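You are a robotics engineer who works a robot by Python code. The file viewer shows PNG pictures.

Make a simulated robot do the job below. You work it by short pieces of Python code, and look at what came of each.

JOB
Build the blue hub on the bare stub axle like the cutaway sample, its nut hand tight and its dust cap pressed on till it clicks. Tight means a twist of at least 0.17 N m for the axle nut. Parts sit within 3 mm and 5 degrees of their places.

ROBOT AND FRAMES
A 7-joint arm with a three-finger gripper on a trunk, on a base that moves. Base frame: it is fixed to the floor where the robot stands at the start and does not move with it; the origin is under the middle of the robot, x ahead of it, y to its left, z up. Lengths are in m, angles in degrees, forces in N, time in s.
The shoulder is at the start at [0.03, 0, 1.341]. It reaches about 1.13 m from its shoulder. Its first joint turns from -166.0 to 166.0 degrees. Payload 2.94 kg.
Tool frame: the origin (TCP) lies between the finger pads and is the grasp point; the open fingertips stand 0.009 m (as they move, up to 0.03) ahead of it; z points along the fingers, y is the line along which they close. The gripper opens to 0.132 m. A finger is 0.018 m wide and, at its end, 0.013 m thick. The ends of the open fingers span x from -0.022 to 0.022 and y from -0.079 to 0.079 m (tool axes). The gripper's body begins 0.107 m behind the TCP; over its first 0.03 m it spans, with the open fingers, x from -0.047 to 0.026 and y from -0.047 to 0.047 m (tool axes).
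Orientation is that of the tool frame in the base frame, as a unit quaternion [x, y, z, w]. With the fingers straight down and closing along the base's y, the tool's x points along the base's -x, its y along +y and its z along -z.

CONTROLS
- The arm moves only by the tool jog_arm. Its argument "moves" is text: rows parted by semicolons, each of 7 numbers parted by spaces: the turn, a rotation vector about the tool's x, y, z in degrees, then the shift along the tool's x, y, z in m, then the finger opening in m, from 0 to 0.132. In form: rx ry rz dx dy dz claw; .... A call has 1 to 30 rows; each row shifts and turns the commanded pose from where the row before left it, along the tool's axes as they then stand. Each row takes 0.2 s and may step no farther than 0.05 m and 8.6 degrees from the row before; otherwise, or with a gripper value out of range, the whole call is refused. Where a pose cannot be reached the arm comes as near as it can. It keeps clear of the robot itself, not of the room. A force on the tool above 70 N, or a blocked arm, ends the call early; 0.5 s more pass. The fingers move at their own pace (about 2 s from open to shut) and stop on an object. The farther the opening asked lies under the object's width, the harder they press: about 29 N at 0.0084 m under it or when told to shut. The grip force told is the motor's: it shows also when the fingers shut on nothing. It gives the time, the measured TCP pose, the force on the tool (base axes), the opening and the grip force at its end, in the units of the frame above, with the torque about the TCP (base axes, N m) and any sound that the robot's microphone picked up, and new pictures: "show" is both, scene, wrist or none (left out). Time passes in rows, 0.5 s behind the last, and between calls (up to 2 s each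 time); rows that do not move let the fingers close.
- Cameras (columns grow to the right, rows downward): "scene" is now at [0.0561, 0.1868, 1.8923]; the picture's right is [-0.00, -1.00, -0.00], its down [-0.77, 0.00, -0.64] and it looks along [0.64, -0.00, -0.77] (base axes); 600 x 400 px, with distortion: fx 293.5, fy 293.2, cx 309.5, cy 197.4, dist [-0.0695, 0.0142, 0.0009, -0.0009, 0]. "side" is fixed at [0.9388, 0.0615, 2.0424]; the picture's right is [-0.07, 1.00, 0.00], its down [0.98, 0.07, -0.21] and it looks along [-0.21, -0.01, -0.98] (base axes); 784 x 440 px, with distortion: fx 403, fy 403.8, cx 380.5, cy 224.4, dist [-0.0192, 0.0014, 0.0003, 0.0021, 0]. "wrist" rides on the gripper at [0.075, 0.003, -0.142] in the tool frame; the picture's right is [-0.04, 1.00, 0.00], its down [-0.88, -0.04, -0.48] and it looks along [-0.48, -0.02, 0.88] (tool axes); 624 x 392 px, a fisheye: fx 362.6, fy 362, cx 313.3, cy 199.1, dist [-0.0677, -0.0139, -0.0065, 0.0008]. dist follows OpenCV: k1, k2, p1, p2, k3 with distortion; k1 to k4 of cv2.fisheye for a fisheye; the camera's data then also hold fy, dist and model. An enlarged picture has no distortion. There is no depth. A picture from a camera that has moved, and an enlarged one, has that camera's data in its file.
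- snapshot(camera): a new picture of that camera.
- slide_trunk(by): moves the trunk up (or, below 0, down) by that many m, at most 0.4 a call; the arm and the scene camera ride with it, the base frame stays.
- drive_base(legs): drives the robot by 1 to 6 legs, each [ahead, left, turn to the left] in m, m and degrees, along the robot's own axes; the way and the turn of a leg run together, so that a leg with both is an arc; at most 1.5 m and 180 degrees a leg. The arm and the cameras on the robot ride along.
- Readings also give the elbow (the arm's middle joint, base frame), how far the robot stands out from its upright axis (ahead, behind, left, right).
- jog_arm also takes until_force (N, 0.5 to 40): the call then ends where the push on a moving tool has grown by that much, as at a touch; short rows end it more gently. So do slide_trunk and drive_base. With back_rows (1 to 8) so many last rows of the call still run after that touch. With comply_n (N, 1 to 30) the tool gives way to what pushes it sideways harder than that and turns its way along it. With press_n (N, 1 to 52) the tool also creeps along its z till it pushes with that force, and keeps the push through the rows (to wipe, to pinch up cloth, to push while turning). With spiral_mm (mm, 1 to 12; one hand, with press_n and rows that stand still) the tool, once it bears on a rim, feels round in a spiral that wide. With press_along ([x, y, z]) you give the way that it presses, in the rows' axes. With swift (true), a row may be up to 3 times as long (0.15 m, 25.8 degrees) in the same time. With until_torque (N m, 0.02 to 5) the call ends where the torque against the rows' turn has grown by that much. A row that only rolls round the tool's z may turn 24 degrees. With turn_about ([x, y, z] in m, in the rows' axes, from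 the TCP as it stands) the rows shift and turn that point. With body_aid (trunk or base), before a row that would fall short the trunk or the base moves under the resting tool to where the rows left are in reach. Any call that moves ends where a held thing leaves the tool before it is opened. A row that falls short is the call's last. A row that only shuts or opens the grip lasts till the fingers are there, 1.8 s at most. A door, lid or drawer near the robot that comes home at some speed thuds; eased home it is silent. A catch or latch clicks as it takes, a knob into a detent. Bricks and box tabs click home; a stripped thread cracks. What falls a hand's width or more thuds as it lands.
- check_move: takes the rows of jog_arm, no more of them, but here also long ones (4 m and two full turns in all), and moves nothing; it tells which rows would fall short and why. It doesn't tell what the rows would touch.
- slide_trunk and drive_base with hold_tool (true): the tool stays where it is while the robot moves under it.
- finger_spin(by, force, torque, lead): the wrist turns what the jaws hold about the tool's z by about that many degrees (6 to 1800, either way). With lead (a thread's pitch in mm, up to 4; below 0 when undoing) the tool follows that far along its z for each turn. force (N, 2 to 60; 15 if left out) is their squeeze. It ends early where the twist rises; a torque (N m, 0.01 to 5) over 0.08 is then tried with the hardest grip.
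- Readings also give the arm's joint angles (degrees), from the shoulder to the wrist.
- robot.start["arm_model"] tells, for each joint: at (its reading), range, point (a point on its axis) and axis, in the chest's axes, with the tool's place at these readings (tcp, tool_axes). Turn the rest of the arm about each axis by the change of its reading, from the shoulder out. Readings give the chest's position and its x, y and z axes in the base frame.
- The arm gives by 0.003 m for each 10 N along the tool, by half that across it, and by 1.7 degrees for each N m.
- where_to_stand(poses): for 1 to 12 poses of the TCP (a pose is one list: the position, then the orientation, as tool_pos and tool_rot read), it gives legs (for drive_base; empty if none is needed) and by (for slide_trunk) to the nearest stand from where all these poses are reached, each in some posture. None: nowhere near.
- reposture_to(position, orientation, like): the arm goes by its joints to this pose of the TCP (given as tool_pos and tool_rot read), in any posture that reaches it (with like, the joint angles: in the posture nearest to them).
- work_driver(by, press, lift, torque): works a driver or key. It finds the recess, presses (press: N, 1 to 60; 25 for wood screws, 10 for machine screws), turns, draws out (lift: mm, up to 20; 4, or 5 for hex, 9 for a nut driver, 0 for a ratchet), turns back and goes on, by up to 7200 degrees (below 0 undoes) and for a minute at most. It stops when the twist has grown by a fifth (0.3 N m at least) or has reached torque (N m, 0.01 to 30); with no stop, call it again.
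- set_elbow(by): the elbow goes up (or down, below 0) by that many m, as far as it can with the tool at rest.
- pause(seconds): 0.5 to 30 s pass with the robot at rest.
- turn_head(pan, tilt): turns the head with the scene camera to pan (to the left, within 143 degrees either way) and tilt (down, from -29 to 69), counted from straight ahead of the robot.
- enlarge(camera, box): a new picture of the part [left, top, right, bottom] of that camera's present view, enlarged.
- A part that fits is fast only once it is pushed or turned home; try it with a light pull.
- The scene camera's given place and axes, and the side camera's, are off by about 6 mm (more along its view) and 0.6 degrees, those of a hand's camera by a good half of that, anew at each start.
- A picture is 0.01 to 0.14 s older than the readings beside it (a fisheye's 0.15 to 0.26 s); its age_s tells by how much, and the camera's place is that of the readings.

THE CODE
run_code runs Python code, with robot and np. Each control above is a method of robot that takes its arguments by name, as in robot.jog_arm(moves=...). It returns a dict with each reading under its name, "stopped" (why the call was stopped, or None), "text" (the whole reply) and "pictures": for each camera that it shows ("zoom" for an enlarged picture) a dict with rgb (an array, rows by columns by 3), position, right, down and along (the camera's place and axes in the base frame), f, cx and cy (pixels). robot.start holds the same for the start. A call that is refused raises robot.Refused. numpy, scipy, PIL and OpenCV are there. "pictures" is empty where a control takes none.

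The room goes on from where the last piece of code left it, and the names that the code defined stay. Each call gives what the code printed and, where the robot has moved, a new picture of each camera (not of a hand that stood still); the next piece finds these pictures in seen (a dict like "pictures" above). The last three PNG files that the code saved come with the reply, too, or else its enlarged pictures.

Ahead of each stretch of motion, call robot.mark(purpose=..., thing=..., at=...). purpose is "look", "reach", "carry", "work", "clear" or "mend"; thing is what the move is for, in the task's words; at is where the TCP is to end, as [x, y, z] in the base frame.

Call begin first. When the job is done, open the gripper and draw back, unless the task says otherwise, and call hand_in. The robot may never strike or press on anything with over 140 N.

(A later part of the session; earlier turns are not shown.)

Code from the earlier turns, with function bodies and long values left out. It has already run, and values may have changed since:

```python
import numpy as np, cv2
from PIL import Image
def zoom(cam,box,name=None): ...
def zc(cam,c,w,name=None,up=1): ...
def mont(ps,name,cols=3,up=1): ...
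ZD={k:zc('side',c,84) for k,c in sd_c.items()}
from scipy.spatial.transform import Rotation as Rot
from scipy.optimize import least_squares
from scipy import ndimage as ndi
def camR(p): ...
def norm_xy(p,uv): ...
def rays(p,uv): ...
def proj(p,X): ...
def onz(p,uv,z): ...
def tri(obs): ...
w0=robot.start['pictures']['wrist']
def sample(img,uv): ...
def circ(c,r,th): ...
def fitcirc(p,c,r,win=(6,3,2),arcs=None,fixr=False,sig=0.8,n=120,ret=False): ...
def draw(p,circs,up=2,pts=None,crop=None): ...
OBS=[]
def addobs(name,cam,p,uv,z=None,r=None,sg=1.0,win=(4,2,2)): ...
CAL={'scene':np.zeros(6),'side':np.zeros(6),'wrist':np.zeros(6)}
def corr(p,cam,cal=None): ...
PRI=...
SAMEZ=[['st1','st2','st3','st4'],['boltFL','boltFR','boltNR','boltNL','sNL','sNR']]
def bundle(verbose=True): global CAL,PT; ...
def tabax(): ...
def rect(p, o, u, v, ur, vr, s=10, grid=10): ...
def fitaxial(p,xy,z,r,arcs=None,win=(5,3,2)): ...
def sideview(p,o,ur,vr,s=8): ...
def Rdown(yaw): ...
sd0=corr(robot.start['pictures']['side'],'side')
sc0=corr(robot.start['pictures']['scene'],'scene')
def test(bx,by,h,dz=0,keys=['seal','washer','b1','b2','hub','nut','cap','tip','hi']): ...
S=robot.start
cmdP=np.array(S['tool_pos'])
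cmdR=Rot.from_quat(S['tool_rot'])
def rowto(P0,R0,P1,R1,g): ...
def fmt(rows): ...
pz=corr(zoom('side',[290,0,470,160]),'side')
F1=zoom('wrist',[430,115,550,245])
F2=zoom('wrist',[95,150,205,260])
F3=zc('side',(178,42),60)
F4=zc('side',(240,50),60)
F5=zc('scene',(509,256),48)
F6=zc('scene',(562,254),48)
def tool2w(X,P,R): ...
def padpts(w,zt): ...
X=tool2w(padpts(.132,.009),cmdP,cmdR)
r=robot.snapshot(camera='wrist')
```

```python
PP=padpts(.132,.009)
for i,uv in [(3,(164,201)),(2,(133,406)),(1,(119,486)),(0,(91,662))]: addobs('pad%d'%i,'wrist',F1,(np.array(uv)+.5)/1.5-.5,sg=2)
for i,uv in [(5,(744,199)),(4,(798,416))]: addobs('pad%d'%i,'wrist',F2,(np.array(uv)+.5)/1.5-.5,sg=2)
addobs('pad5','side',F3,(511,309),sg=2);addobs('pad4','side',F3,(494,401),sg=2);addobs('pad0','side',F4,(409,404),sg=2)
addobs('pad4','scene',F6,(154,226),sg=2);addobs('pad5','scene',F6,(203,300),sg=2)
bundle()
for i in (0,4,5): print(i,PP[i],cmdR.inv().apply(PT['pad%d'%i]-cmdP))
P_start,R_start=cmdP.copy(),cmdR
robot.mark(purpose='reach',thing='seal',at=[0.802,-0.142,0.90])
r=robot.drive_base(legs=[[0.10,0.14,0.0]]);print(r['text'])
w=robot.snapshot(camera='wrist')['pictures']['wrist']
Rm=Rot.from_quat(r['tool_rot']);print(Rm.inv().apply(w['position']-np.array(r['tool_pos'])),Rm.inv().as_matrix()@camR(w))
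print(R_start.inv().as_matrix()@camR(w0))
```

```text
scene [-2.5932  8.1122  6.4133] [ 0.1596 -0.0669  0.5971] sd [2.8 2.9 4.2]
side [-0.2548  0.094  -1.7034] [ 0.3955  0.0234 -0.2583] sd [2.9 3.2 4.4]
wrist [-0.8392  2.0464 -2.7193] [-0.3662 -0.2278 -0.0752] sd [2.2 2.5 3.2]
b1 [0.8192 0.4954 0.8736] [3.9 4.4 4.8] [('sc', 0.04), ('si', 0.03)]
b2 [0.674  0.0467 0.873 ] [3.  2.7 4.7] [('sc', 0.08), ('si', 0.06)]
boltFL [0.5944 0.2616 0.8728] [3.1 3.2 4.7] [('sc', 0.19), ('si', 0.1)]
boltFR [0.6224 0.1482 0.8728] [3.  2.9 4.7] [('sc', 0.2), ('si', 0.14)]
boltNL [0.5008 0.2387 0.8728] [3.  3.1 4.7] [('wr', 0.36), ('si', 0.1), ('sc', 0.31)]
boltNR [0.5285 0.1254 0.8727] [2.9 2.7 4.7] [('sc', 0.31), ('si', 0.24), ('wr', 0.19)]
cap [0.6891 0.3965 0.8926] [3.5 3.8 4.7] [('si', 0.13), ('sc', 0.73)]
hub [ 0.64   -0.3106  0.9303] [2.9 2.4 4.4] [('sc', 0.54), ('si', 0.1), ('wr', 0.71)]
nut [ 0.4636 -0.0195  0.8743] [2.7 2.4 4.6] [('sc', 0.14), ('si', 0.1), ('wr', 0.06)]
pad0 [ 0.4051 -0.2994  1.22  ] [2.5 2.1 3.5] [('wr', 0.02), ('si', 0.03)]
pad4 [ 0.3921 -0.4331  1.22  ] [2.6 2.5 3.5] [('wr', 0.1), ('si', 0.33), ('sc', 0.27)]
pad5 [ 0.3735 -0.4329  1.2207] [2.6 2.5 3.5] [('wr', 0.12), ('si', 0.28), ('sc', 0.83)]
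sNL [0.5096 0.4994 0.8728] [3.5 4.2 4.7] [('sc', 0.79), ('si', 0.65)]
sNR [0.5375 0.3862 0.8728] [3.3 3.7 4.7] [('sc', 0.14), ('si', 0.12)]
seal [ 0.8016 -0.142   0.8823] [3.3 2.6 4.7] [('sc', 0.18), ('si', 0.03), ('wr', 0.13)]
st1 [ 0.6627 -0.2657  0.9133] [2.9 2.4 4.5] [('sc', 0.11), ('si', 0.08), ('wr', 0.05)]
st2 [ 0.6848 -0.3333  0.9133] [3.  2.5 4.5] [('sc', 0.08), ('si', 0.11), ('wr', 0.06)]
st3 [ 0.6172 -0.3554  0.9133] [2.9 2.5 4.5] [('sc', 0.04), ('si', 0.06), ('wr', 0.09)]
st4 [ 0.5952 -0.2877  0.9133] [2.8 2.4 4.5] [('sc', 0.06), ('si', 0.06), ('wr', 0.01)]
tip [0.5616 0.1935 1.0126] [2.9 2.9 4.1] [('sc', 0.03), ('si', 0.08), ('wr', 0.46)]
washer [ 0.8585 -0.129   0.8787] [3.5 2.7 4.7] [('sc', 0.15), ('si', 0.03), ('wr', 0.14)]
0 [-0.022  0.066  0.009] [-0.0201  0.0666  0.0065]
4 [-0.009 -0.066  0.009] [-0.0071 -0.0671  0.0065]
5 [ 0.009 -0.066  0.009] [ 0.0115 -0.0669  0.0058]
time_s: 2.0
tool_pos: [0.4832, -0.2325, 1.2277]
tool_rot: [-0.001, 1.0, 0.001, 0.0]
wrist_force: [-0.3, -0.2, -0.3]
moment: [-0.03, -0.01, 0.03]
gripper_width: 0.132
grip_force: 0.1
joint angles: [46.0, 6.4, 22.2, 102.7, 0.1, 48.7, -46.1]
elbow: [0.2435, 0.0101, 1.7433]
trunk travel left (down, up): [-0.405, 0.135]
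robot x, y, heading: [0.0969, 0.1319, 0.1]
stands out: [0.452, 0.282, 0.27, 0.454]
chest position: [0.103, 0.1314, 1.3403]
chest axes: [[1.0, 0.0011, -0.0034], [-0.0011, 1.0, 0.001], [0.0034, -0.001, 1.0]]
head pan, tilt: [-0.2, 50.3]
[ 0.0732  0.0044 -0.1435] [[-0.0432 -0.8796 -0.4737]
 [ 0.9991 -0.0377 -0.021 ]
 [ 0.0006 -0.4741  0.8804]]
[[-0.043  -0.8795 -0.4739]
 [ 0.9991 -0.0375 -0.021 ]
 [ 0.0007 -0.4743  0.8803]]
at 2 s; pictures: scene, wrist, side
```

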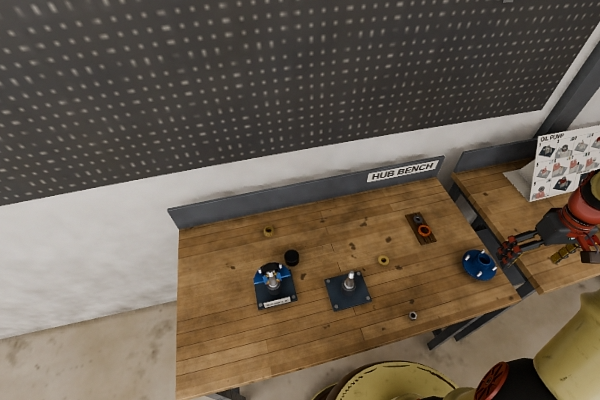

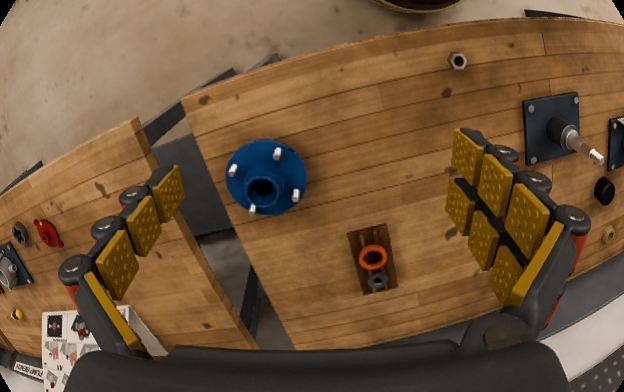

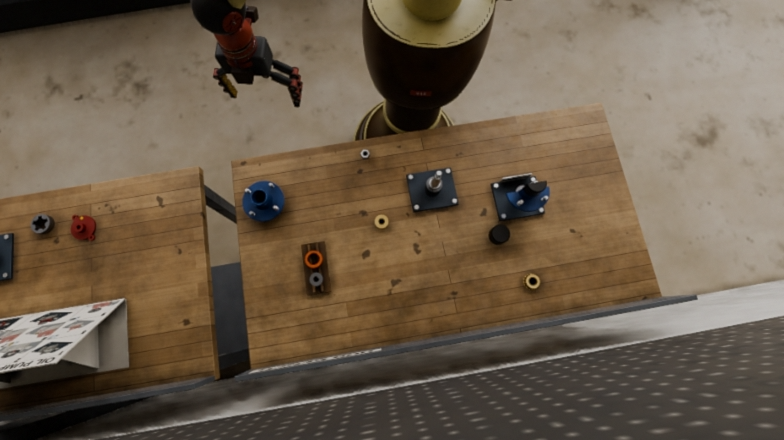

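```python
R_tc=R_start.inv().as_matrix()@camR(w0);t_tc=np.array([0.075,0.003,-0.142])
def handpose(p):
    R=camR(p)@R_tc.T; return np.array(p['position'])-R@t_tc,Rot.from_matrix(R)
H0=handpose(w0)
for i in (1,2,3):  # seen by one camera only: duplicate so that they enter the fit, tied by the pad geometry
    o=[o for o in OBS if o[0]=='pad%d'%i][0]
PADOBS=[o for o in OBS if o[0].startswith('pad') and o[1]=='wrist']
def e_pads(D,C):
    r=[]
    for i in (0,4,5): r.append((H0[1].inv().apply(D['pad%d'%i]-H0[0])-PP[i]*[1,1.01,1])/[.0004,.0005,.0005])
    return np.concatenate(r)
EXTRA=[e_pads]
def snap(cam): return robot.snapshot(camera=cam)['pictures'][cam]
def zoomat(cam,X,half,full=None):
    full=full or snap(cam); pc=corr(full,cam);H,W=full['rgb'].shape[:2]
    c=proj(pc,X)[0]; w=max(half/np.linalg.norm(X-pc['position'])*full['f'],12)
    if not(4<c[0]<W-4 and 4<c[1]<H-4): return None
    c=np.clip(c,[w,w],[W-w,H-w])
    return zoom(cam,[float(v) for v in (c[0]-w,c[1]-w,c[0]+w,c[1]+w)])
def outline(kind,r,ang=0,n=96):
    th=np.linspace(0,2*np.pi,n,endpoint=False)+np.pi/n
    if kind=='hex':
        k=np.round(th/(np.pi/3))*(np.pi/3); rr=r/np.cos(th-k); ok=np.abs(th-k)<0.42
        return np.c_[rr*np.cos(th+ang),rr*np.sin(th+ang)][ok],np.c_[np.cos(k+ang),np.sin(k+ang)][ok]
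    return np.c_[r*np.cos(th),r*np.sin(th)],np.c_[np.cos(th),np.sin(th)]
def coarse(p,c,shapes,rng=0.005,step=0.00025):
    img=ndi.gaussian_filter(p['rgb'].astype(float)**0.6,(1.2,1.2,0))
    gx=ndi.sobel(img[...,0],1),ndi.sobel(img[...,1],1),ndi.sobel(img[...,2],1);gy=ndi.sobel(img[...,0],0),ndi.sobel(img[...,1],0),ndi.sobel(img[...,2],0)
    gx=np.stack(gx,-1);gy=np.stack(gy,-1)
    O=np.vstack([s[0] for s in shapes]);Nn=np.vstack([s[1] for s in shapes])
    X=np.c_[O+c[:2],np.full(len(O),c[2])];uv=proj(p,X);t=proj(p,X+np.c_[-Nn[:,1],Nn[:,0],0*Nn[:,0]]*1e-4)-uv;t/=np.linalg.norm(t,axis=1)[:,None]
    g=np.arange(-rng,rng+1e-9,step);D=np.array(np.meshgrid(g,g)).reshape(2,-1).T
    U=uv[None]+(proj(p,c+np.c_[D,0*D[:,0]])-proj(p,c))[:,None]
    s=np.sqrt(np.linalg.norm(sample(gx,U)*t[None,:,1:2]-sample(gy,U)*t[None,:,0:1],axis=-1)).mean(1)
    return c+np.r_[D[s.argmax()],0],s.max()
def fithex(p,c,r,ang,win=(3,2,2)):
    img=ndi.gaussian_filter(p['rgb'].astype(float)**0.75,(.8,.8,0));c=np.array(c,float)
    for w in win:
        O,Nn=outline('hex',r,ang);X=np.c_[O+c[:2],np.full(len(O),c[2])];uv=proj(p,X)
        t=proj(p,X+np.c_[-Nn[:,1],Nn[:,0],0*Nn[:,0]]*1e-4)-uv;t/=np.linalg.norm(t,axis=1)[:,None];nn=np.c_[t[:,1],-t[:,0]]
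        s=np.arange(-w,w+.01,.1);P=uv[:,None]+nn[:,None]*s[None,:,None]
        g=np.linalg.norm(sample(img,P+.5*nn[:,None])-sample(img,P-.5*nn[:,None]),axis=-1);k=g.argmax(1);ok=(k>0)&(k<len(s)-1)
        E=onz(p,P[np.arange(len(k)),k][ok],c[2])[:,:2];a=np.arctan2(Nn[ok,1],Nn[ok,0])-ang;px=np.linalg.norm(c-p['position'])/p['f']
        sol=least_squares(lambda q:((E[:,0]-q[0])*np.cos(a+q[3])+(E[:,1]-q[1])*np.sin(a+q[3])-q[2])/px,[c[0],c[1],r,ang],loss='cauchy',f_scale=.5,x_scale=[px,px,px,.02])
        c[:2]=sol.x[:2];r,ang=sol.x[2:]
    return c,r,ang,np.median(abs(sol.fun))
HEX={}
pz=corr(ZD['axle'],'side')
for b in ['boltFL','boltFR','boltNL','boltNR']:
    best=max([(coarse(pz,PT[b],[outline('hex',.006,a)],.001),a) for a in np.radians(np.arange(0,60,10))],key=lambda t:t[0][1])
    c,rr,a,res=fithex(pz,best[0][0],.006,best[1]);HEX[b]=(rr,a);print(b,c-PT[b],rr,np.degrees(a),res)
pz=corr(ZD['nut'],'side')
best=max([(coarse(pz,PT['nut'],[outline('hex',.012,a)],.001),a) for a in np.radians(np.arange(0,60,6))],key=lambda t:t[0][1])
c,rr,a,res=fithex(pz,best[0][0],.012,best[1]);print('nut',c,rr,np.degrees(a),res);nut_ang=np.degrees(a)
RAD={'b1':[0.0198,0.013],'b2':[0.0205,.0099],'nut':[0.0083],'tip':[0.00605],'washer':[0.0191],'seal':[0.0247,0.0175],'st1':[.0043],'st2':[.0043],'st3':[.0043],'st4':[.0043]}
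def autoobs(cam,keys,rng=0.004,half=0.04,add=True):
    full=snap(cam);ims=[]
    for k in keys:
        p=zoomat(cam,PT[k],half,full)
        if p is None: print(k,'out');continue
        pc=corr(p,cam)
        if k in HEX:
            c,s=coarse(pc,PT[k],[outline('hex',*HEX[k])],rng);c,rr,a,res=fithex(pc,c,*HEX[k]);r0=HEX[k][0]
        else:
            c,s=coarse(pc,PT[k],[outline('c',r) for r in RAD[k]],rng);r0=RAD[k][0];c,rr,res=fitcirc(pc,c,r0,(4,2,2))
        ok=abs(rr-r0)<0.0004 and res<0.45
        print(k,cam,'d',((c-PT[k])*1000).round(2)[:2],'r %.2f res %.2f'%(rr*1000,res),ok)
        uv=proj(pc,c)[0]
        if ok and add: OBS.append((k,cam,p,uv,0.5))
        im=draw(pc,[(c,rr)],1);h=int(max(r0*1.6,.012)/np.linalg.norm(c-pc['position'])*p['f']*1.3)
        im=cv2.getRectSubPix(im,(2*h,2*h),(float(uv[0]),float(uv[1])));ims.append(cv2.resize(im,(300,300),interpolation=cv2.INTER_CUBIC))
    return ims
bundle(False)
n0=len(OBS)
ims=autoobs('wrist',['seal','washer','nut','st1','st2','st3','st4','tip','boltNR','boltNL','boltFR','b1'])
ims+=autoobs('scene',['seal','washer','nut','st1','st2','st3','st4','tip','boltNR','boltNL','boltFR','boltFL','b1','b2'])
mont(ims,'a.png',7)
```

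```text
boltFL [ 0.0001 -0.      0.    ] 0.006267215360041313 43.76973018611409 0.10710714862413775
boltFR [-0.0002  0.0001  0.    ] 0.006269272728999979 43.87184421375395 0.12209992400011765
boltNL [ 0. -0.  0.] 0.006280376063989335 43.535300948713754 0.10436361916392393
boltNR [-0.  0.  0.] 0.006262833619053406 43.577495563543636 0.1838467071028623
nut [ 0.4635 -0.0196  0.8743] 0.012164748270049958 3.715238219644573 0.10402830793303627
seal wrist d [ 1.08 -0.51] r 24.69 res 0.13 True
washer wrist d [ 1.33 -0.47] r 19.17 res 0.20 True
nut wrist d [ 0.21 -0.52] r 8.30 res 0.11 True
st1 wrist d [ 0.26 -0.76] r 4.44 res 0.27 True
st2 wrist d [ 0.2  -0.64] r 4.44 res 0.35 True
st3 wrist d [ 0.09 -0.61] r 4.41 res 0.29 True
st4 wrist d [ 0.11 -0.67] r 4.34 res 0.20 True
tip wrist d [0.22 0.84] r 6.05 res 0.10 True
boltNR wrist d [0.49 0.4 ] r 6.18 res 0.10 True
boltNL wrist d [0.29 0.68] r 6.16 res 0.10 True
boltFR wrist d [0.76 0.84] r 6.19 res 0.11 True
b1 wrist d [2.46 4.07] r 19.70 res 0.13 True
seal scene d [-0.26 -1.24] r 24.63 res 0.11 True
washer scene d [-0.3 -1.2] r 19.11 res 0.17 True
nut scene d [-0.3  -1.09] r 8.28 res 0.16 True
st1 scene d [-0.32 -0.96] r 4.58 res 0.25 True
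st2 scene d [-0.28 -0.87] r 4.56 res 0.36 True
st3 scene d [-0.43 -0.9 ] r 4.54 res 0.40 True
st4 scene d [-0.54 -1.01] r 4.54 res 0.33 True
tip scene d [-0.31 -0.96] r 6.00 res 0.15 True
boltNR scene d [-0.13 -1.11] r 6.17 res 0.18 True
boltNL scene d [-0.17 -1.07] r 6.17 res 0.17 True
boltFR scene d [-0.18 -1.07] r 6.18 res 0.12 True
boltFL scene d [ 0.06 -1.06] r 6.17 res 0.18 True
b1 scene d [-0.21 -1.11] r 19.57 res 0.19 True
b2 scene d [-0.23 -1.18] r 20.41 res 0.20 True
at 2 s; pictures: none, as the robot has not moved
```

```python
VIEW={}
def vid(cam,p): return (cam,)+tuple(np.round(p['position'],4))
def corr(p,cam,cal=None):
    q=(CAL if cal is None else cal)[cam]+VIEW.get(vid(cam,p),np.zeros(6)); R=camR(p); R2=R@Rot.from_rotvec(q[3:]).as_matrix()
    o=dict(p); o['position']=np.array(p['position'])+R@q[:3]; o['right'],o['down'],o['along']=R2.T; return o
VS=np.r_[.0007,.0007,.0007,np.radians([.03,.03,.03])]
def mount(q=None):
    q=CAL['wrist'] if q is None else q
    return t_tc+R_tc@q[:3],R_tc@Rot.from_rotvec(q[3:]).as_matrix()
def intool(p):
    t,R=mount();o=dict(p);o['position']=t;o['right'],o['down'],o['along']=R.T;return o
def hand(p):
    pc=corr(p,'wrist');t,Rc=mount();R=camR(pc)@Rc.T;return pc['position']-R@t,Rot.from_matrix(R)
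PADN=np.array([norm_xy(o[2],o[3])[0] for o in PADOBS]);PADX=np.array([PP[int(o[0][3])]*[1,1.01,1] for o in PADOBS])
def e_pads(D,C):
    t,R=mount(C['wrist']);c=(PADX-t)@R
    return ((c[:,:2]/c[:,2:]-PADN)*0.17/0.0004).ravel()
EXTRA=[e_pads]
def bundle(verbose=True):
    global CAL,PT,VIEW
    cams=list(PRI)
    names=sorted({o[0] for o in OBS if len({vid(u[1],u[2]) for u in OBS if u[0]==o[0]})>1})
    obs=[o for o in OBS if o[0] in names]
    views=sorted({vid(o[1],o[2]) for o in obs});nv=len(views)
    X0=[PT[n] if n in PT else tri([(corr(o[2],o[1]),o[3]) for o in obs if o[0]==n])[0] for n in names]
    Rs=np.array([camR(o[2]) for o in obs]);Os=np.array([o[2]['position'] for o in obs]);N=np.array([norm_xy(o[2],o[3])[0] for o in obs])
    ci=np.array([cams.index(o[1]) for o in obs]);pi=np.array([names.index(o[0]) for o in obs]);vi=np.array([views.index(vid(o[1],o[2])) for o in obs])
    dist=np.linalg.norm(np.array(X0)[pi]-Os,axis=1)
    sg=np.hypot(np.array([o[4]/o[2]['f'] for o in obs]),0.0001/dist*(1+(N**2).sum(1)))
    nc=len(cams);k0=6*(nc+nv)
    def f(v):
        C=v[:6*nc].reshape(nc,6);V=v[6*nc:k0].reshape(nv,6);X=v[k0:].reshape(-1,3);Q=C[ci]+V[vi]
        c=np.einsum('ni,nij->nj',X[pi]-Os,Rs)-Q[:,:3]
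        c=np.einsum('ni,nij->nj',c,Rot.from_rotvec(Q[:,3:]).as_matrix())
        r=[((c[:,:2]/c[:,2:]-N)/sg[:,None]).ravel(),(V/VS).ravel()]
        r+= [C[i]/PRI[k] for i,k in enumerate(cams)]
        D=dict(zip(names,X))
        for g in SAMEZ:
            z=np.array([D[n][2] for n in g if n in D]); r.append((z-z.mean())/0.0001)
        r.append((np.mean([D[n][:2] for n in ['boltFL','boltFR','boltNR','boltNL']],0)-D['tip'][:2])/0.0002)
        for e in EXTRA: r.append(np.atleast_1d(e(D,dict(zip(cams,C)))))
        return np.concatenate(r)
    s=least_squares(f,np.r_[np.concatenate([CAL[k] for k in cams]),np.concatenate([VIEW.get(k,np.zeros(6)) for k in views]),np.ravel(X0)],x_scale=1e-3,loss='soft_l1',f_scale=2,max_nfev=40)
    CAL=dict(zip(cams,s.x[:6*nc].reshape(nc,6)));VIEW=dict(zip(views,s.x[6*nc:k0].reshape(nv,6)));PT=dict(zip(names,s.x[k0:].reshape(-1,3)))
    sd=np.sqrt(np.diag(np.linalg.inv(s.jac.T@s.jac)))
    if verbose:
        for i,k in enumerate(cams): print(k,CAL[k][:3]*1000,np.degrees(CAL[k][3:]),'sd',(sd[6*i:6*i+3]*1000).round(1),np.degrees(sd[6*i+3:6*i+6]).round(2))
        for k in views: print(k[0],np.array(k[1:]),(VIEW[k][:3]*1000).round(2),np.degrees(VIEW[k][3:]).round(3))
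        for i,n in enumerate(names): print(n,PT[n],(sd[k0+3*i:k0+3*i+3]*1000).round(1),' '.join('%s%.2f'%(o[1][:2],np.linalg.norm(s.fun[2*j:2*j+2])*sg[j]*dist[j]*1000) for j,o in enumerate(obs) if o[0]==n))
OBS=[o for o in OBS if o[0]!='hub']
OBS=[(o[0],o[1],o[2],o[3],1.5 if o[0].startswith('st') else o[4]) for o in OBS]
bundle();print(mount())
mont(ims,'a.png',7)
```

```text
scene [-0.0768  5.4643 10.5149] [ 0.1147 -0.0921  0.6459] sd [2.1 1.5 2.3] [0.08 0.1  0.09]
side [-1.7266 -0.2214  0.8272] [ 0.3505  0.0167 -0.2427] sd [2.  2.1 2.8] [0.09 0.09 0.12]
wrist [ 0.3098  4.7191 -1.1122] [-0.2511 -0.3185 -0.0539] sd [0.3 0.3 0.4] [0.08 0.09 0.1 ]
scene [0.0561 0.1868 1.8923] [ 0.12  0.11 -0.01] [-0.001  0.009 -0.001]
scene [0.1549 0.3213 1.8921] [-0.12  0.02  0.1 ] [ 0.001 -0.01   0.003]
side [0.9388 0.0615 2.0424] [-0.05 -0.01  0.01] [ 0.001  0.    -0.001]
wrist [ 0.3106 -0.3626  1.3711] [-0.27  0.05 -0.61] [-0.027  0.021  0.017]
wrist [ 0.41   -0.2285  1.3712] [0.33 0.08 0.47] [ 0.025 -0.025 -0.02 ]
b1 [0.8199 0.4919 0.8761] [2.2 2.9 2.1] sc0.14 si0.07 wr0.21 sc0.07
b2 [0.6752 0.0451 0.875 ] [1.4 1.4 1.9] sc0.11 si0.03 sc0.05
boltFL [0.5961 0.2591 0.8749] [1.5 2.  1.9] sc0.30 si0.15 sc0.07
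boltFR [0.6238 0.1463 0.8749] [1.4 1.7 1.9] sc0.26 si0.07 wr0.08 sc0.03
boltNL [0.5028 0.2363 0.8749] [1.3 1.9 1.9] wr0.56 si0.10 sc0.31 wr0.06 sc0.05
boltNR [0.5303 0.1235 0.8749] [1.2 1.6 1.9] sc0.38 si0.28 wr0.51 wr0.07 sc0.02
cap [0.6904 0.3934 0.8948] [1.8 2.5 2.2] si0.13 sc0.73
nut [ 0.4656 -0.0208  0.8762] [0.9 1.1 1.8] sc0.19 si0.05 wr0.17 wr0.14 sc0.05
pad0 [ 0.4074 -0.2993  1.221 ] [0.7 0.6 0.9] wr0.02 si0.03
pad4 [ 0.3943 -0.4323  1.221 ] [0.7 0.8 1. ] wr0.10 si0.25 sc0.49
pad5 [ 0.3758 -0.4321  1.2217] [0.7 0.8 1.1] wr0.17 si0.22 sc1.09
sNL [0.5117 0.496  0.8749] [1.8 2.8 1.9] sc0.87 si0.69
sNR [0.5394 0.3832 0.8749] [1.7 2.4 1.9] sc0.15 si0.12
seal [ 0.8022 -0.143   0.8838] [1.6 1.2 1.9] sc0.17 si0.03 wr0.03 wr0.03 sc0.06
st1 [ 0.6638 -0.266   0.9146] [1.3 0.8 1.8] sc0.18 si0.22 wr0.10 wr0.13 sc0.14
st2 [ 0.6857 -0.3334  0.9146] [1.3 0.9 1.8] sc0.12 si0.39 wr0.05 wr0.21 sc0.23
st3 [ 0.6183 -0.3553  0.9146] [1.1 0.8 1.8] sc0.19 si0.22 wr0.17 wr0.18 sc0.12
st4 [ 0.5964 -0.2879  0.9146] [1.1 0.8 1.8] sc0.23 si0.24 wr0.15 wr0.12 sc0.11
tip [0.5633 0.1913 1.0142] [1.3 1.7 1.5] sc0.14 si0.08 wr0.95 wr0.18 sc0.02
washer [ 0.8589 -0.1302  0.88  ] [1.8 1.3 1.9] sc0.16 si0.08 wr0.09 wr0.07 sc0.03
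(array([ 0.0714,  0.0032, -0.1452]), array([[-0.0448, -0.8775, -0.4775],
       [ 0.999 , -0.0365, -0.0267],
       [ 0.006 , -0.4782,  0.8782]]))
at 2 s; pictures: none, as the robot has not moved
```

```python
from scipy.spatial.transform import Slerp
def path(P0,R0,wps,R1,g,step=0.04,rot_span=(0,1),blend=0.05,g0=None,gstart=0.0,minrows=1):
    """rounded polyline through wps, eased at both ends"""
    W=[np.array(P0,float)]+[np.array(w,float) for w in wps];L=[W[0]]
    for a,b,c in zip(W,W[1:],W[2:]):
        d1=min(blend,np.linalg.norm(b-a)*.5);d2=min(blend,np.linalg.norm(c-b)*.5)
        p=b+(a-b)/np.linalg.norm(a-b)*d1;q=b+(c-b)/np.linalg.norm(c-b)*d2
        L+=[(1-t)**2*p+2*t*(1-t)*b+t*t*q for t in np.linspace(0,1,12)]
    L=np.array(L+[W[-1]]);s=np.r_[0,np.cumsum(np.linalg.norm(np.diff(L,axis=0),axis=1))]
    sl=Slerp([0,1],Rot.concatenate([R0,R1]))
    for n in range(minrows,31):
        v=np.minimum(1,np.minimum(np.arange(1,n+1),np.arange(n,0,-1))/2.5);u=np.cumsum(v)/v.sum()
        Ps=np.array([np.interp(u*s[-1],s,L[:,k]) for k in range(3)]).T
        Rs=sl(np.clip((u-rot_span[0])/(rot_span[1]-rot_span[0]),0,1))
        rows=[];p,R=W[0],R0
        for i in range(n):
            rows.append(rowto(p,R,Ps[i],Rs[i],g if (g0 is None or u[i]>gstart) else g0));p,R=Ps[i],Rs[i]
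        rows=np.array(rows)
        if np.linalg.norm(rows[:,3:6],axis=1).max()<=step and np.linalg.norm(rows[:,:3],axis=1).max()<=8.3: return rows
    raise Exception('too long')
LOG=[]
def jog(rows,**kw):
    global last
    last=robot.jog_arm(moves=fmt(rows),**kw);LOG.append(last)
    skip=('elbow','stands','chest','head','robot x')
    print(' | '.join(l for l in last['text'].split('\n') if not l.startswith(skip)));return last
def now():
    P,R=hand(snap('wrist'));return P,R
def ypr(R): return (R*Rot.from_quat([0,1,0,0]).inv()).as_euler('xyz',degrees=True).round(2)
P,R=now();print(P,ypr(R))
tgt=PT['seal']+[0,0,0.075]
robot.mark(purpose='reach',thing='seal',at=[float(v) for v in PT['seal']+[0,0,0.021]])
rows=path(P,R,[tgt+[0,0,0.07],tgt],Rdown(13.7),0.068,step=0.048);print(len(rows),robot.check_move(moves=fmt(rows))['text'])
jog(rows);P,R=now();print(P-tgt,ypr(R))
ims=autoobs('wrist',['seal','washer','b2','st1','st2','st4'],rng=0.005)
mont(ims,'a.png',3)
```

```text
[ 0.4852 -0.2308  1.2288] [0.09 0.04 0.11]
11 every row is in reach
time_s: 5.2 | tool_pos: [0.7997, -0.146, 0.9572] | tool_rot: [-0.121, 0.993, -0.002, 0.001] | wrist_force: [-0.3, 0.6, -0.6] | moment: [0.0, 0.01, -0.01] | gripper_width: 0.0679 | grip_force: 0.1 | joint angles: [22.6, 52.7, 20.7, 63.0, -0.1, 43.2, -36.3] | joints allow a turn about the tool's z of: [200.0, -130.0] | trunk travel left (down, up): [-0.405, 0.135]
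[-0.0017 -0.0019 -0.0007] [-0.11 -0.08 13.86]
seal wrist d [0.14 0.11] r 24.68 res 0.13 True
washer wrist d [0.38 0.12] r 19.11 res 0.14 True
b2 wrist d [-0.56  0.83] r 20.46 res 0.07 True
st1 out
st2 out
st4 out
at 5 s; pictures: scene, wrist, side, a.png
```

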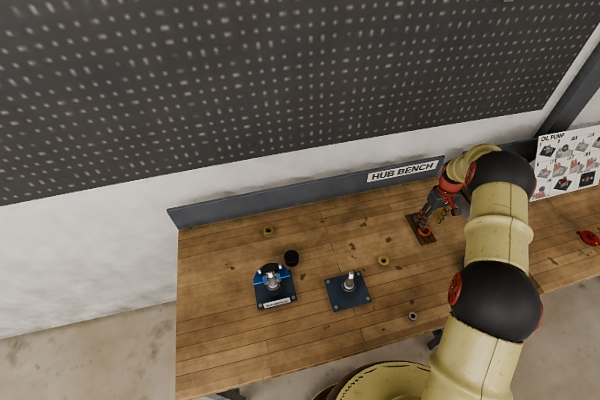

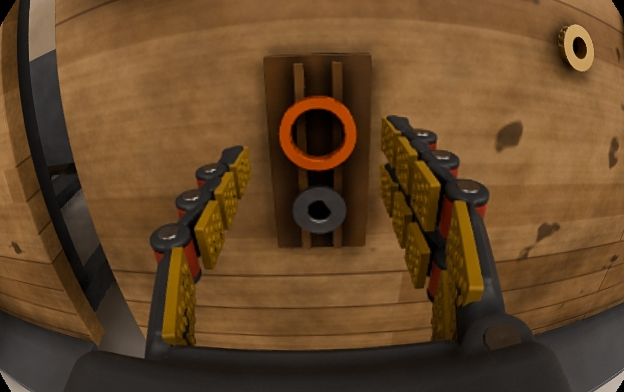

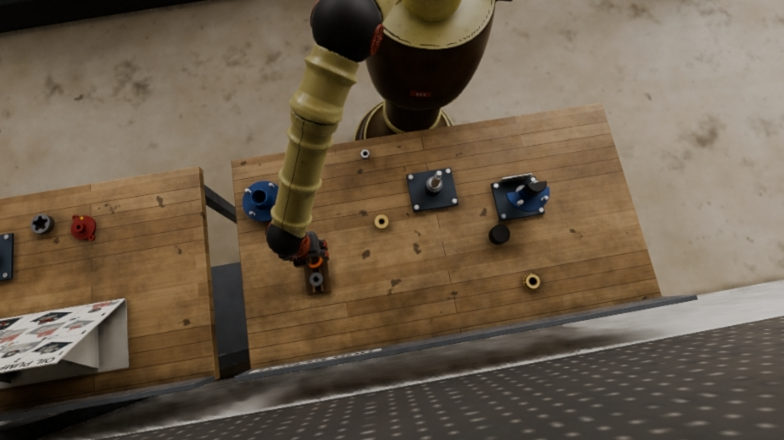

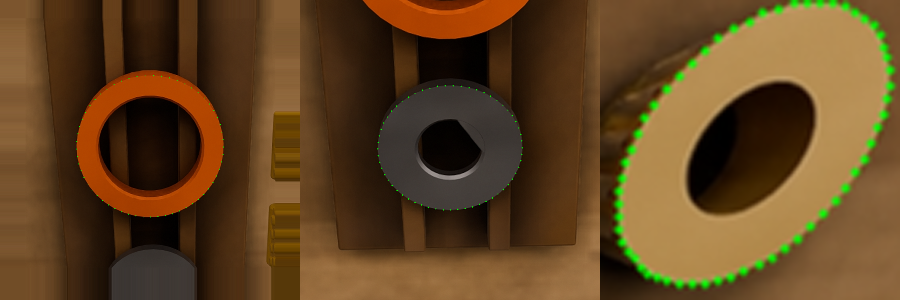

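```python
bundle()
F1=zoom('wrist',[360,110,460,210]);F2=zoom('wrist',[190,120,290,220])
def ztip(w,L=0.055,y0=0.023): return 0.030-L+np.sqrt(L*L-(w/2-y0)**2)
print(ztip(.132),ztip(.068))
X=padpts(.068*1.01,ztip(.068))
mont([draw(intool(F1),[],1.5,X),draw(intool(F2),[],1.5,X)],'a.png',2)
pw=zoomat('wrist',PT['washer'],0.03);pwc=corr(pw,'wrist')
ta,tx,ty=tabax()
Image.fromarray(rect(pwc,PT['washer'],np.array([0,-1.,0]),np.array([1.,0,0]),(-22,22),(-22,22),20,5)).save('b.png')
pb=zoom('wrist',[220,40,430,260]);Image.fromarray(pb['rgb']).resize((936,936)).save('c.png')
```

```text
scene [ 0.5673  5.6862 10.8969] [ 0.1366 -0.099   0.6487] sd [1.5 1.4 1.6] [0.07 0.08 0.08]
side [-2.0326 -0.9092  1.3496] [ 0.3366  0.0198 -0.247 ] sd [1.8 1.8 1.8] [0.08 0.08 0.09]
wrist [ 0.2746  4.6506 -1.1133] [-0.2739 -0.3074 -0.0487] sd [0.3 0.3 0.4] [0.07 0.07 0.08]
scene [0.0561 0.1868 1.8923] [0.07 0.1  0.03] [ 0.     0.008 -0.   ]
scene [0.1549 0.3213 1.8921] [-0.06  0.04  0.06] [ 0.001 -0.009  0.003]
side [0.9388 0.0615 2.0424] [-0.06 -0.03  0.01] [ 0.001  0.    -0.001]
wrist [ 0.3106 -0.3626  1.3711] [-0.17  0.19 -0.69] [-0.029  0.024  0.017]
wrist [ 0.41   -0.2285  1.3712] [0.31 0.16 0.28] [ 0.024 -0.025 -0.022]
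wrist [ 0.7268 -0.1597  1.1   ] [-0.03 -0.21  0.23] [ 0.001 -0.002  0.002]
b1 [0.8195 0.4911 0.8771] [1.3 1.5 1.3] sc0.14 si0.08 wr0.23 sc0.08
b2 [0.675  0.0448 0.8759] [0.7 0.8 1. ] sc0.11 si0.05 sc0.05 wr0.16
boltFL [0.596  0.2586 0.8758] [0.9 1.  1.1] sc0.29 si0.16 sc0.07
boltFR [0.6236 0.1459 0.8758] [0.8 0.9 1.1] sc0.26 si0.06 wr0.08 sc0.03
boltNL [0.5028 0.2358 0.8758] [0.9 1.  1.1] wr0.55 si0.09 sc0.31 wr0.07 sc0.06
boltNR [0.5303 0.1231 0.8758] [0.7 0.8 1.1] sc0.39 si0.28 wr0.51 wr0.06 sc0.01
cap [0.6901 0.3927 0.8957] [1.1 1.3 1.6] si0.13 sc0.72
nut [ 0.4656 -0.021   0.877 ] [0.6 0.7 1. ] sc0.19 si0.06 wr0.17 wr0.15 sc0.04
pad0 [ 0.4074 -0.2992  1.2213] [0.6 0.6 0.8] wr0.02 si0.03
pad4 [ 0.3943 -0.4321  1.2213] [0.7 0.7 0.9] wr0.09 si0.24 sc0.47
pad5 [ 0.3759 -0.4319  1.222 ] [0.7 0.7 0.9] wr0.17 si0.21 sc1.06
sNL [0.5117 0.4952 0.8758] [1.3 1.5 1.1] sc0.89 si0.69
sNR [0.5394 0.3826 0.8758] [1.2 1.3 1.1] sc0.16 si0.13
seal [ 0.8019 -0.143   0.8847] [0.8 0.6 1. ] sc0.16 si0.03 wr0.05 wr0.03 sc0.07 wr0.02
st1 [ 0.6636 -0.2659  0.9154] [0.7 0.6 1. ] sc0.18 si0.22 wr0.09 wr0.13 sc0.13
st2 [ 0.6855 -0.3332  0.9154] [0.7 0.6 1. ] sc0.13 si0.39 wr0.05 wr0.22 sc0.23
st3 [ 0.6182 -0.3551  0.9154] [0.7 0.6 1. ] sc0.19 si0.23 wr0.17 wr0.19 sc0.12
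st4 [ 0.5963 -0.2878  0.9154] [0.6 0.5 1. ] sc0.23 si0.25 wr0.14 wr0.13 sc0.10
tip [0.5632 0.1909 1.0149] [0.8 0.9 0.9] sc0.13 si0.09 wr0.91 wr0.19 sc0.02
washer [ 0.8585 -0.1302  0.881 ] [0.9 0.7 1. ] sc0.16 si0.09 wr0.08 wr0.06 sc0.03 wr0.02
0.009292856398964489 0.02888877434122992
at 5 s; pictures: a.png, b.png, c.png
```

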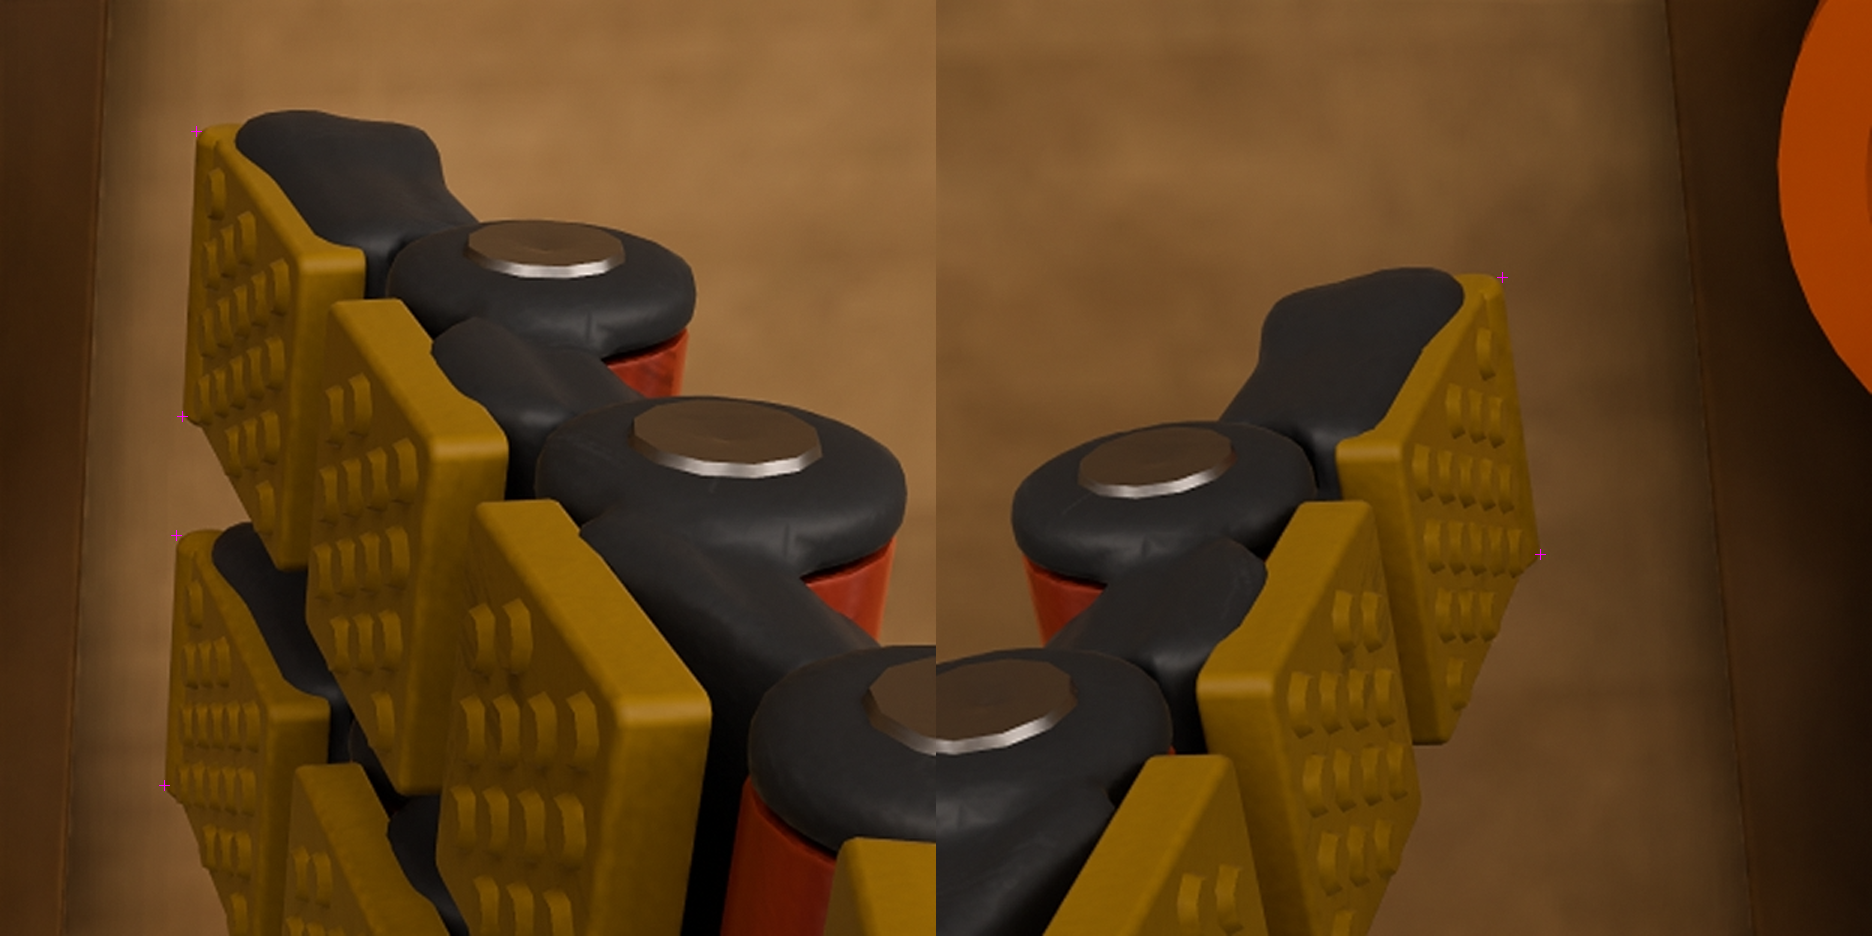

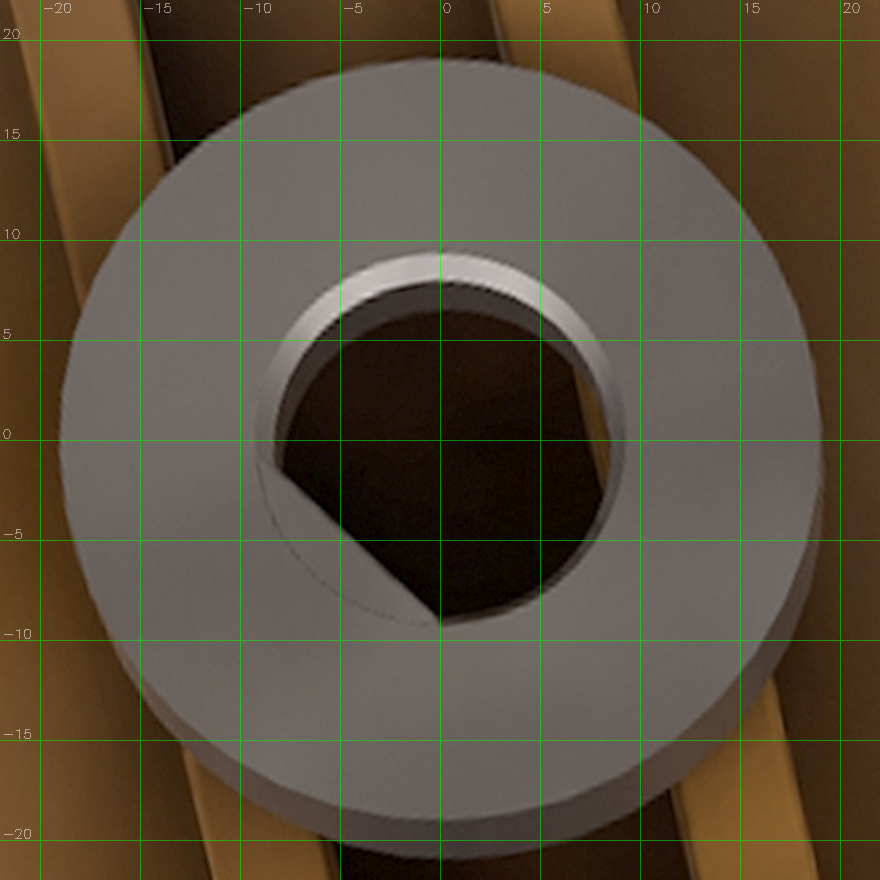

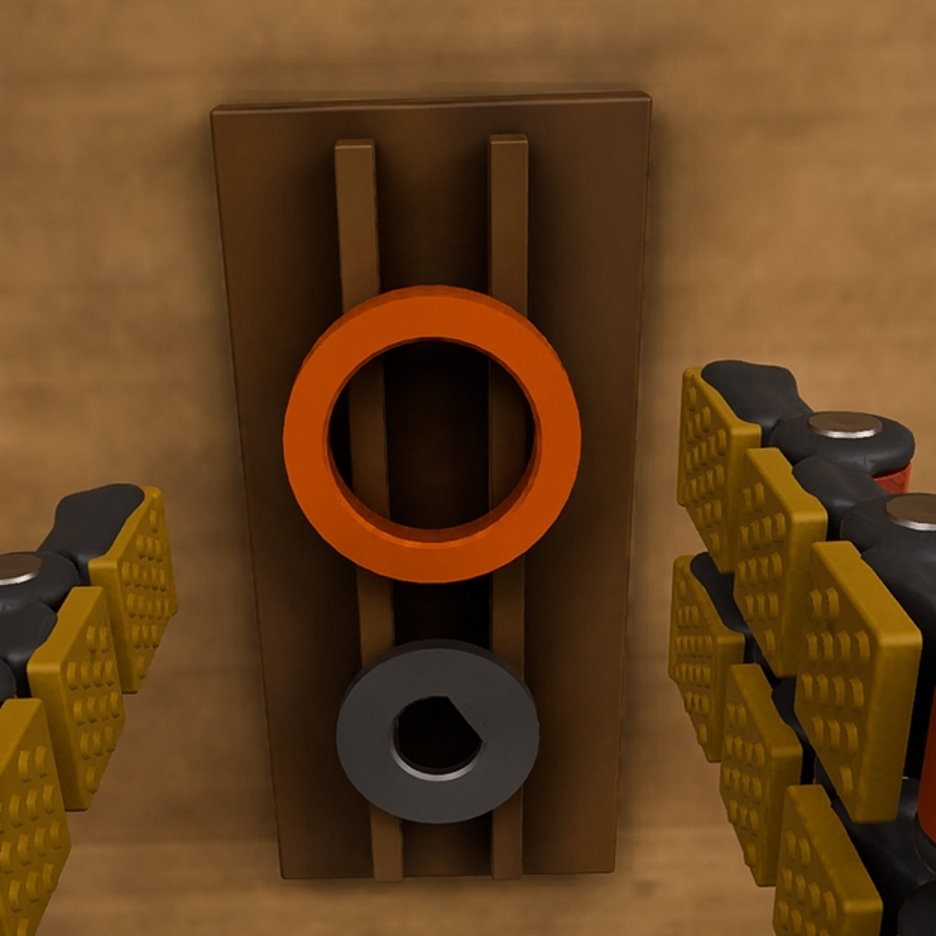

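```python
P,R=now();tgt=PT['seal']+[0,0,0.022];print(P)
rows=path(P,R,[tgt],Rdown(13.7),0.062,step=0.025)
rows=np.vstack([rows,[0,0,0,0,0,0,0.062],[0,0,0,0,0,0,0.043]])
jog(rows);P,R=now();print(P-tgt,ypr(R))
def fit3d(pc,c,rs,dz=None,win=(4,2,2),arcs=None,rng=0.004):
    """concentric horizontal circles of known radii: returns centre with depth from size"""
    c=np.array(c,float)
    if rng: c,_=coarse(pc,c,[outline('c',r) for r in rs],rng,0.0002)
    out=[]
    for r in rs:
        cc,rr,res=fitcirc(pc,c,r,win,arcs);X=pc['position']+(cc-pc['position'])*r/rr
        print('  r0 %.2f r %.2f res %.2f'%(r*1e3,rr*1e3,res),'at given z',cc*1000,'by size',X*1000);out.append((cc,rr,X))
    return out
def toolzoom(c,half):
    full=snap('wrist');P,R=hand(full);return zoomat('wrist',P+R.apply(c),half,full)
p=toolzoom([0,0,.022],0.04);o=fit3d(intool(p),[0,0,.022],[.0247,.0183])
Image.fromarray(draw(intool(p),[(a,b) for a,b,_ in o],1.5,padpts(last['gripper_width'],ztip(last['gripper_width'])))).save('a.png')
```

```text
[ 0.8005 -0.1449  0.9578]
time_s: 8.2 | tool_pos: [0.8006, -0.142, 0.9072] | tool_rot: [-0.116, 0.993, 0.001, -0.003] | wrist_force: [-0.2, -0.5, 0.4] | mean force: [0.03, 0.01, 0.01] | moment: [0.0, -0.02, 0.03] | gripper_width: 0.0485 | grip_force: 14.4 | joint angles: [22.4, 57.9, 20.8, 59.6, 0.0, 41.8, -35.7] | joints allow a turn about the tool's z of: [200.0, -130.0] | trunk travel left (down, up): [-0.405, 0.135]
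[-0.0016  0.0008  0.0024] [ 0.3   0.31 13.31]
  r0 24.70 r 24.58 res 0.39 at given z [ 1.0118  0.2411 22.    ] by size [ 0.6756  0.2274 22.7983]
  r0 18.30 r 17.86 res 0.19 at given z [ 0.5132  0.1569 22.    ] by size [-1.2243  0.0843 26.0964]
at 8 s; pictures: scene, wrist, side, a.png
```

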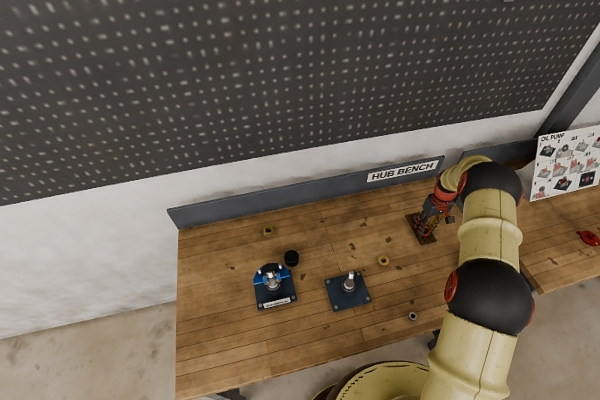

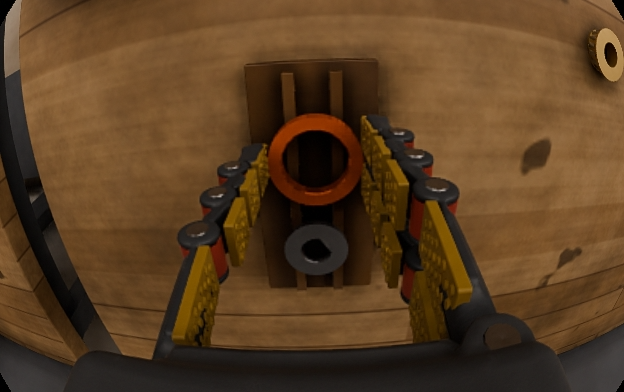

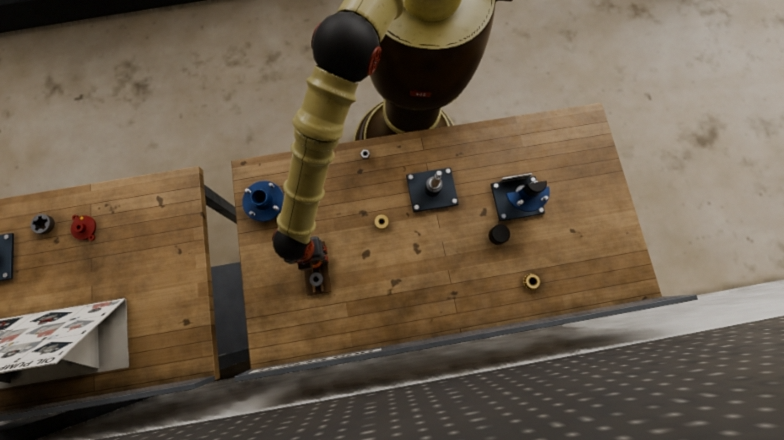

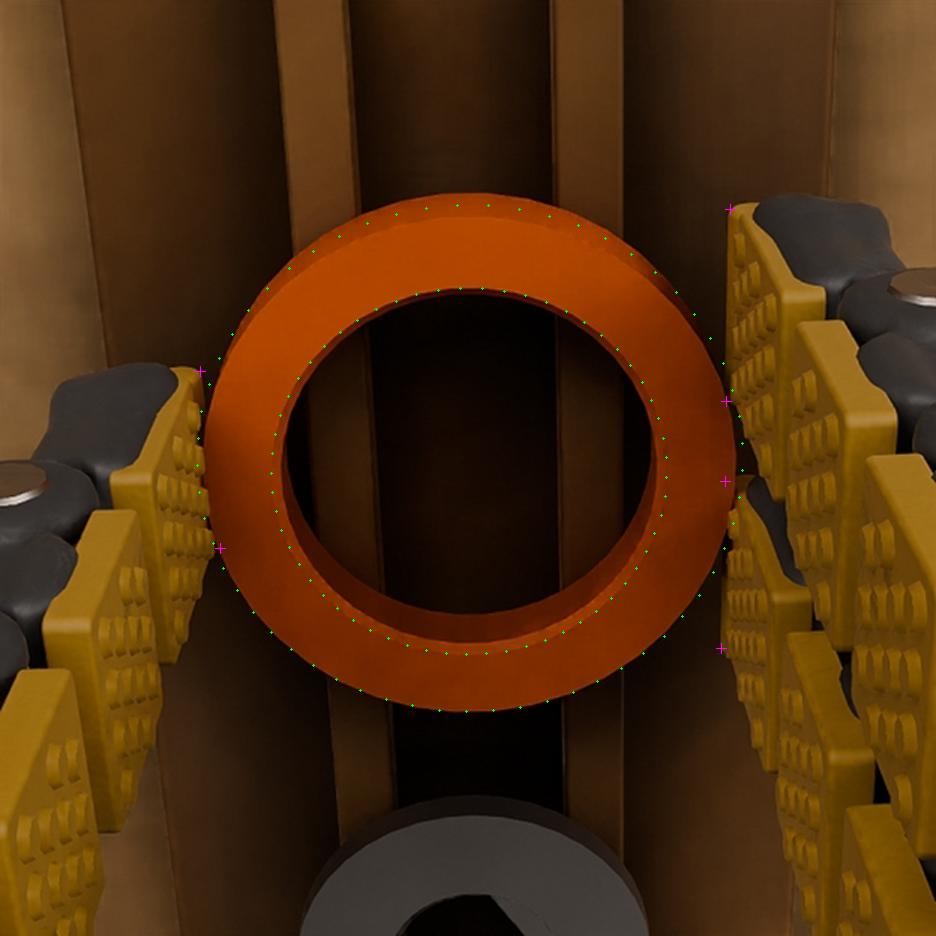

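```python
ims=autoobs('wrist',['washer','b2'],rng=0.004);bundle(False)
P,R=now();print(P,PT['seal'],PT['tip'])
seal_top=P[2]-PT['seal'][2];print('seal top in tool',seal_top)
tip=PT['tip'];tgt=tip+[0,0,-0.060+seal_top+0.008]
robot.mark(purpose='carry',thing='seal',at=[float(v) for v in tip+[0,0,-0.095+seal_top+0.008]])
hi=tip[2]+0.095
rows=path(P,R,[np.r_[P[:2],P[2]+0.08],np.r_[tip[:2]+(P[:2]-tip[:2])*0.3,hi],np.r_[tip[:2],hi]],Rdown(13.7),0.043,step=0.048,blend=0.06)
rows=np.vstack([rows,path(np.r_[tip[:2],hi],Rdown(13.7),[tgt],Rdown(13.7),0.043,step=0.025)])
print(len(rows),robot.check_move(moves=fmt(rows))['text'])
jog(rows);P,R=now();print(P-tgt,ypr(R))
ims=autoobs('wrist',['tip','boltNR','boltNL','boltFR','boltFL'],rng=0.004,half=0.02)
mont(ims,'a.png',3)
p=toolzoom([0,0,.022],0.05);Image.fromarray(draw(p,[],1.5)).save('b.png')
```

```text
washer wrist d [-1.39 -0.14] r 18.94 res 0.16 True
b2 wrist d [-0.96 -0.47] r 20.29 res 0.07 True
[ 0.801  -0.1422  0.9095] [ 0.8014 -0.1431  0.8847] [0.5628 0.1906 1.0149]
seal top in tool 0.024773114218052283
20 every row is in reach
time_s: 13.4 | tool_pos: [0.5598, 0.1888, 0.9847] | tool_rot: [-0.118, 0.993, -0.003, 0.001] | wrist_force: [1.4, -0.6, 0.2] | moment: [0.0, 0.0, 0.02] | gripper_width: 0.0485 | grip_force: 14.1 | joint angles: [-7.3, 16.5, 41.0, 106.2, -1.3, 15.9, -5.0] | joints allow a turn about the tool's z of: [170.0, -160.0] | trunk travel left (down, up): [-0.405, 0.135]
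[-0.0034 -0.0018 -0.0023] [-0.44 -0.09 13.62]
tip wrist d [-0.49 -0.61] r 5.94 res 0.26 True
boltNR wrist d [-0.36 -0.71] r 6.12 res 0.10 True
boltNL wrist d [-0.3  -0.73] r 6.11 res 0.09 True
boltFR wrist d [1.25 2.61] r 6.23 res 0.62 False
boltFL wrist d [-1.47  3.65] r 6.16 res 0.72 False
at 13 s; pictures: scene, wrist, side, a.png, b.png
```

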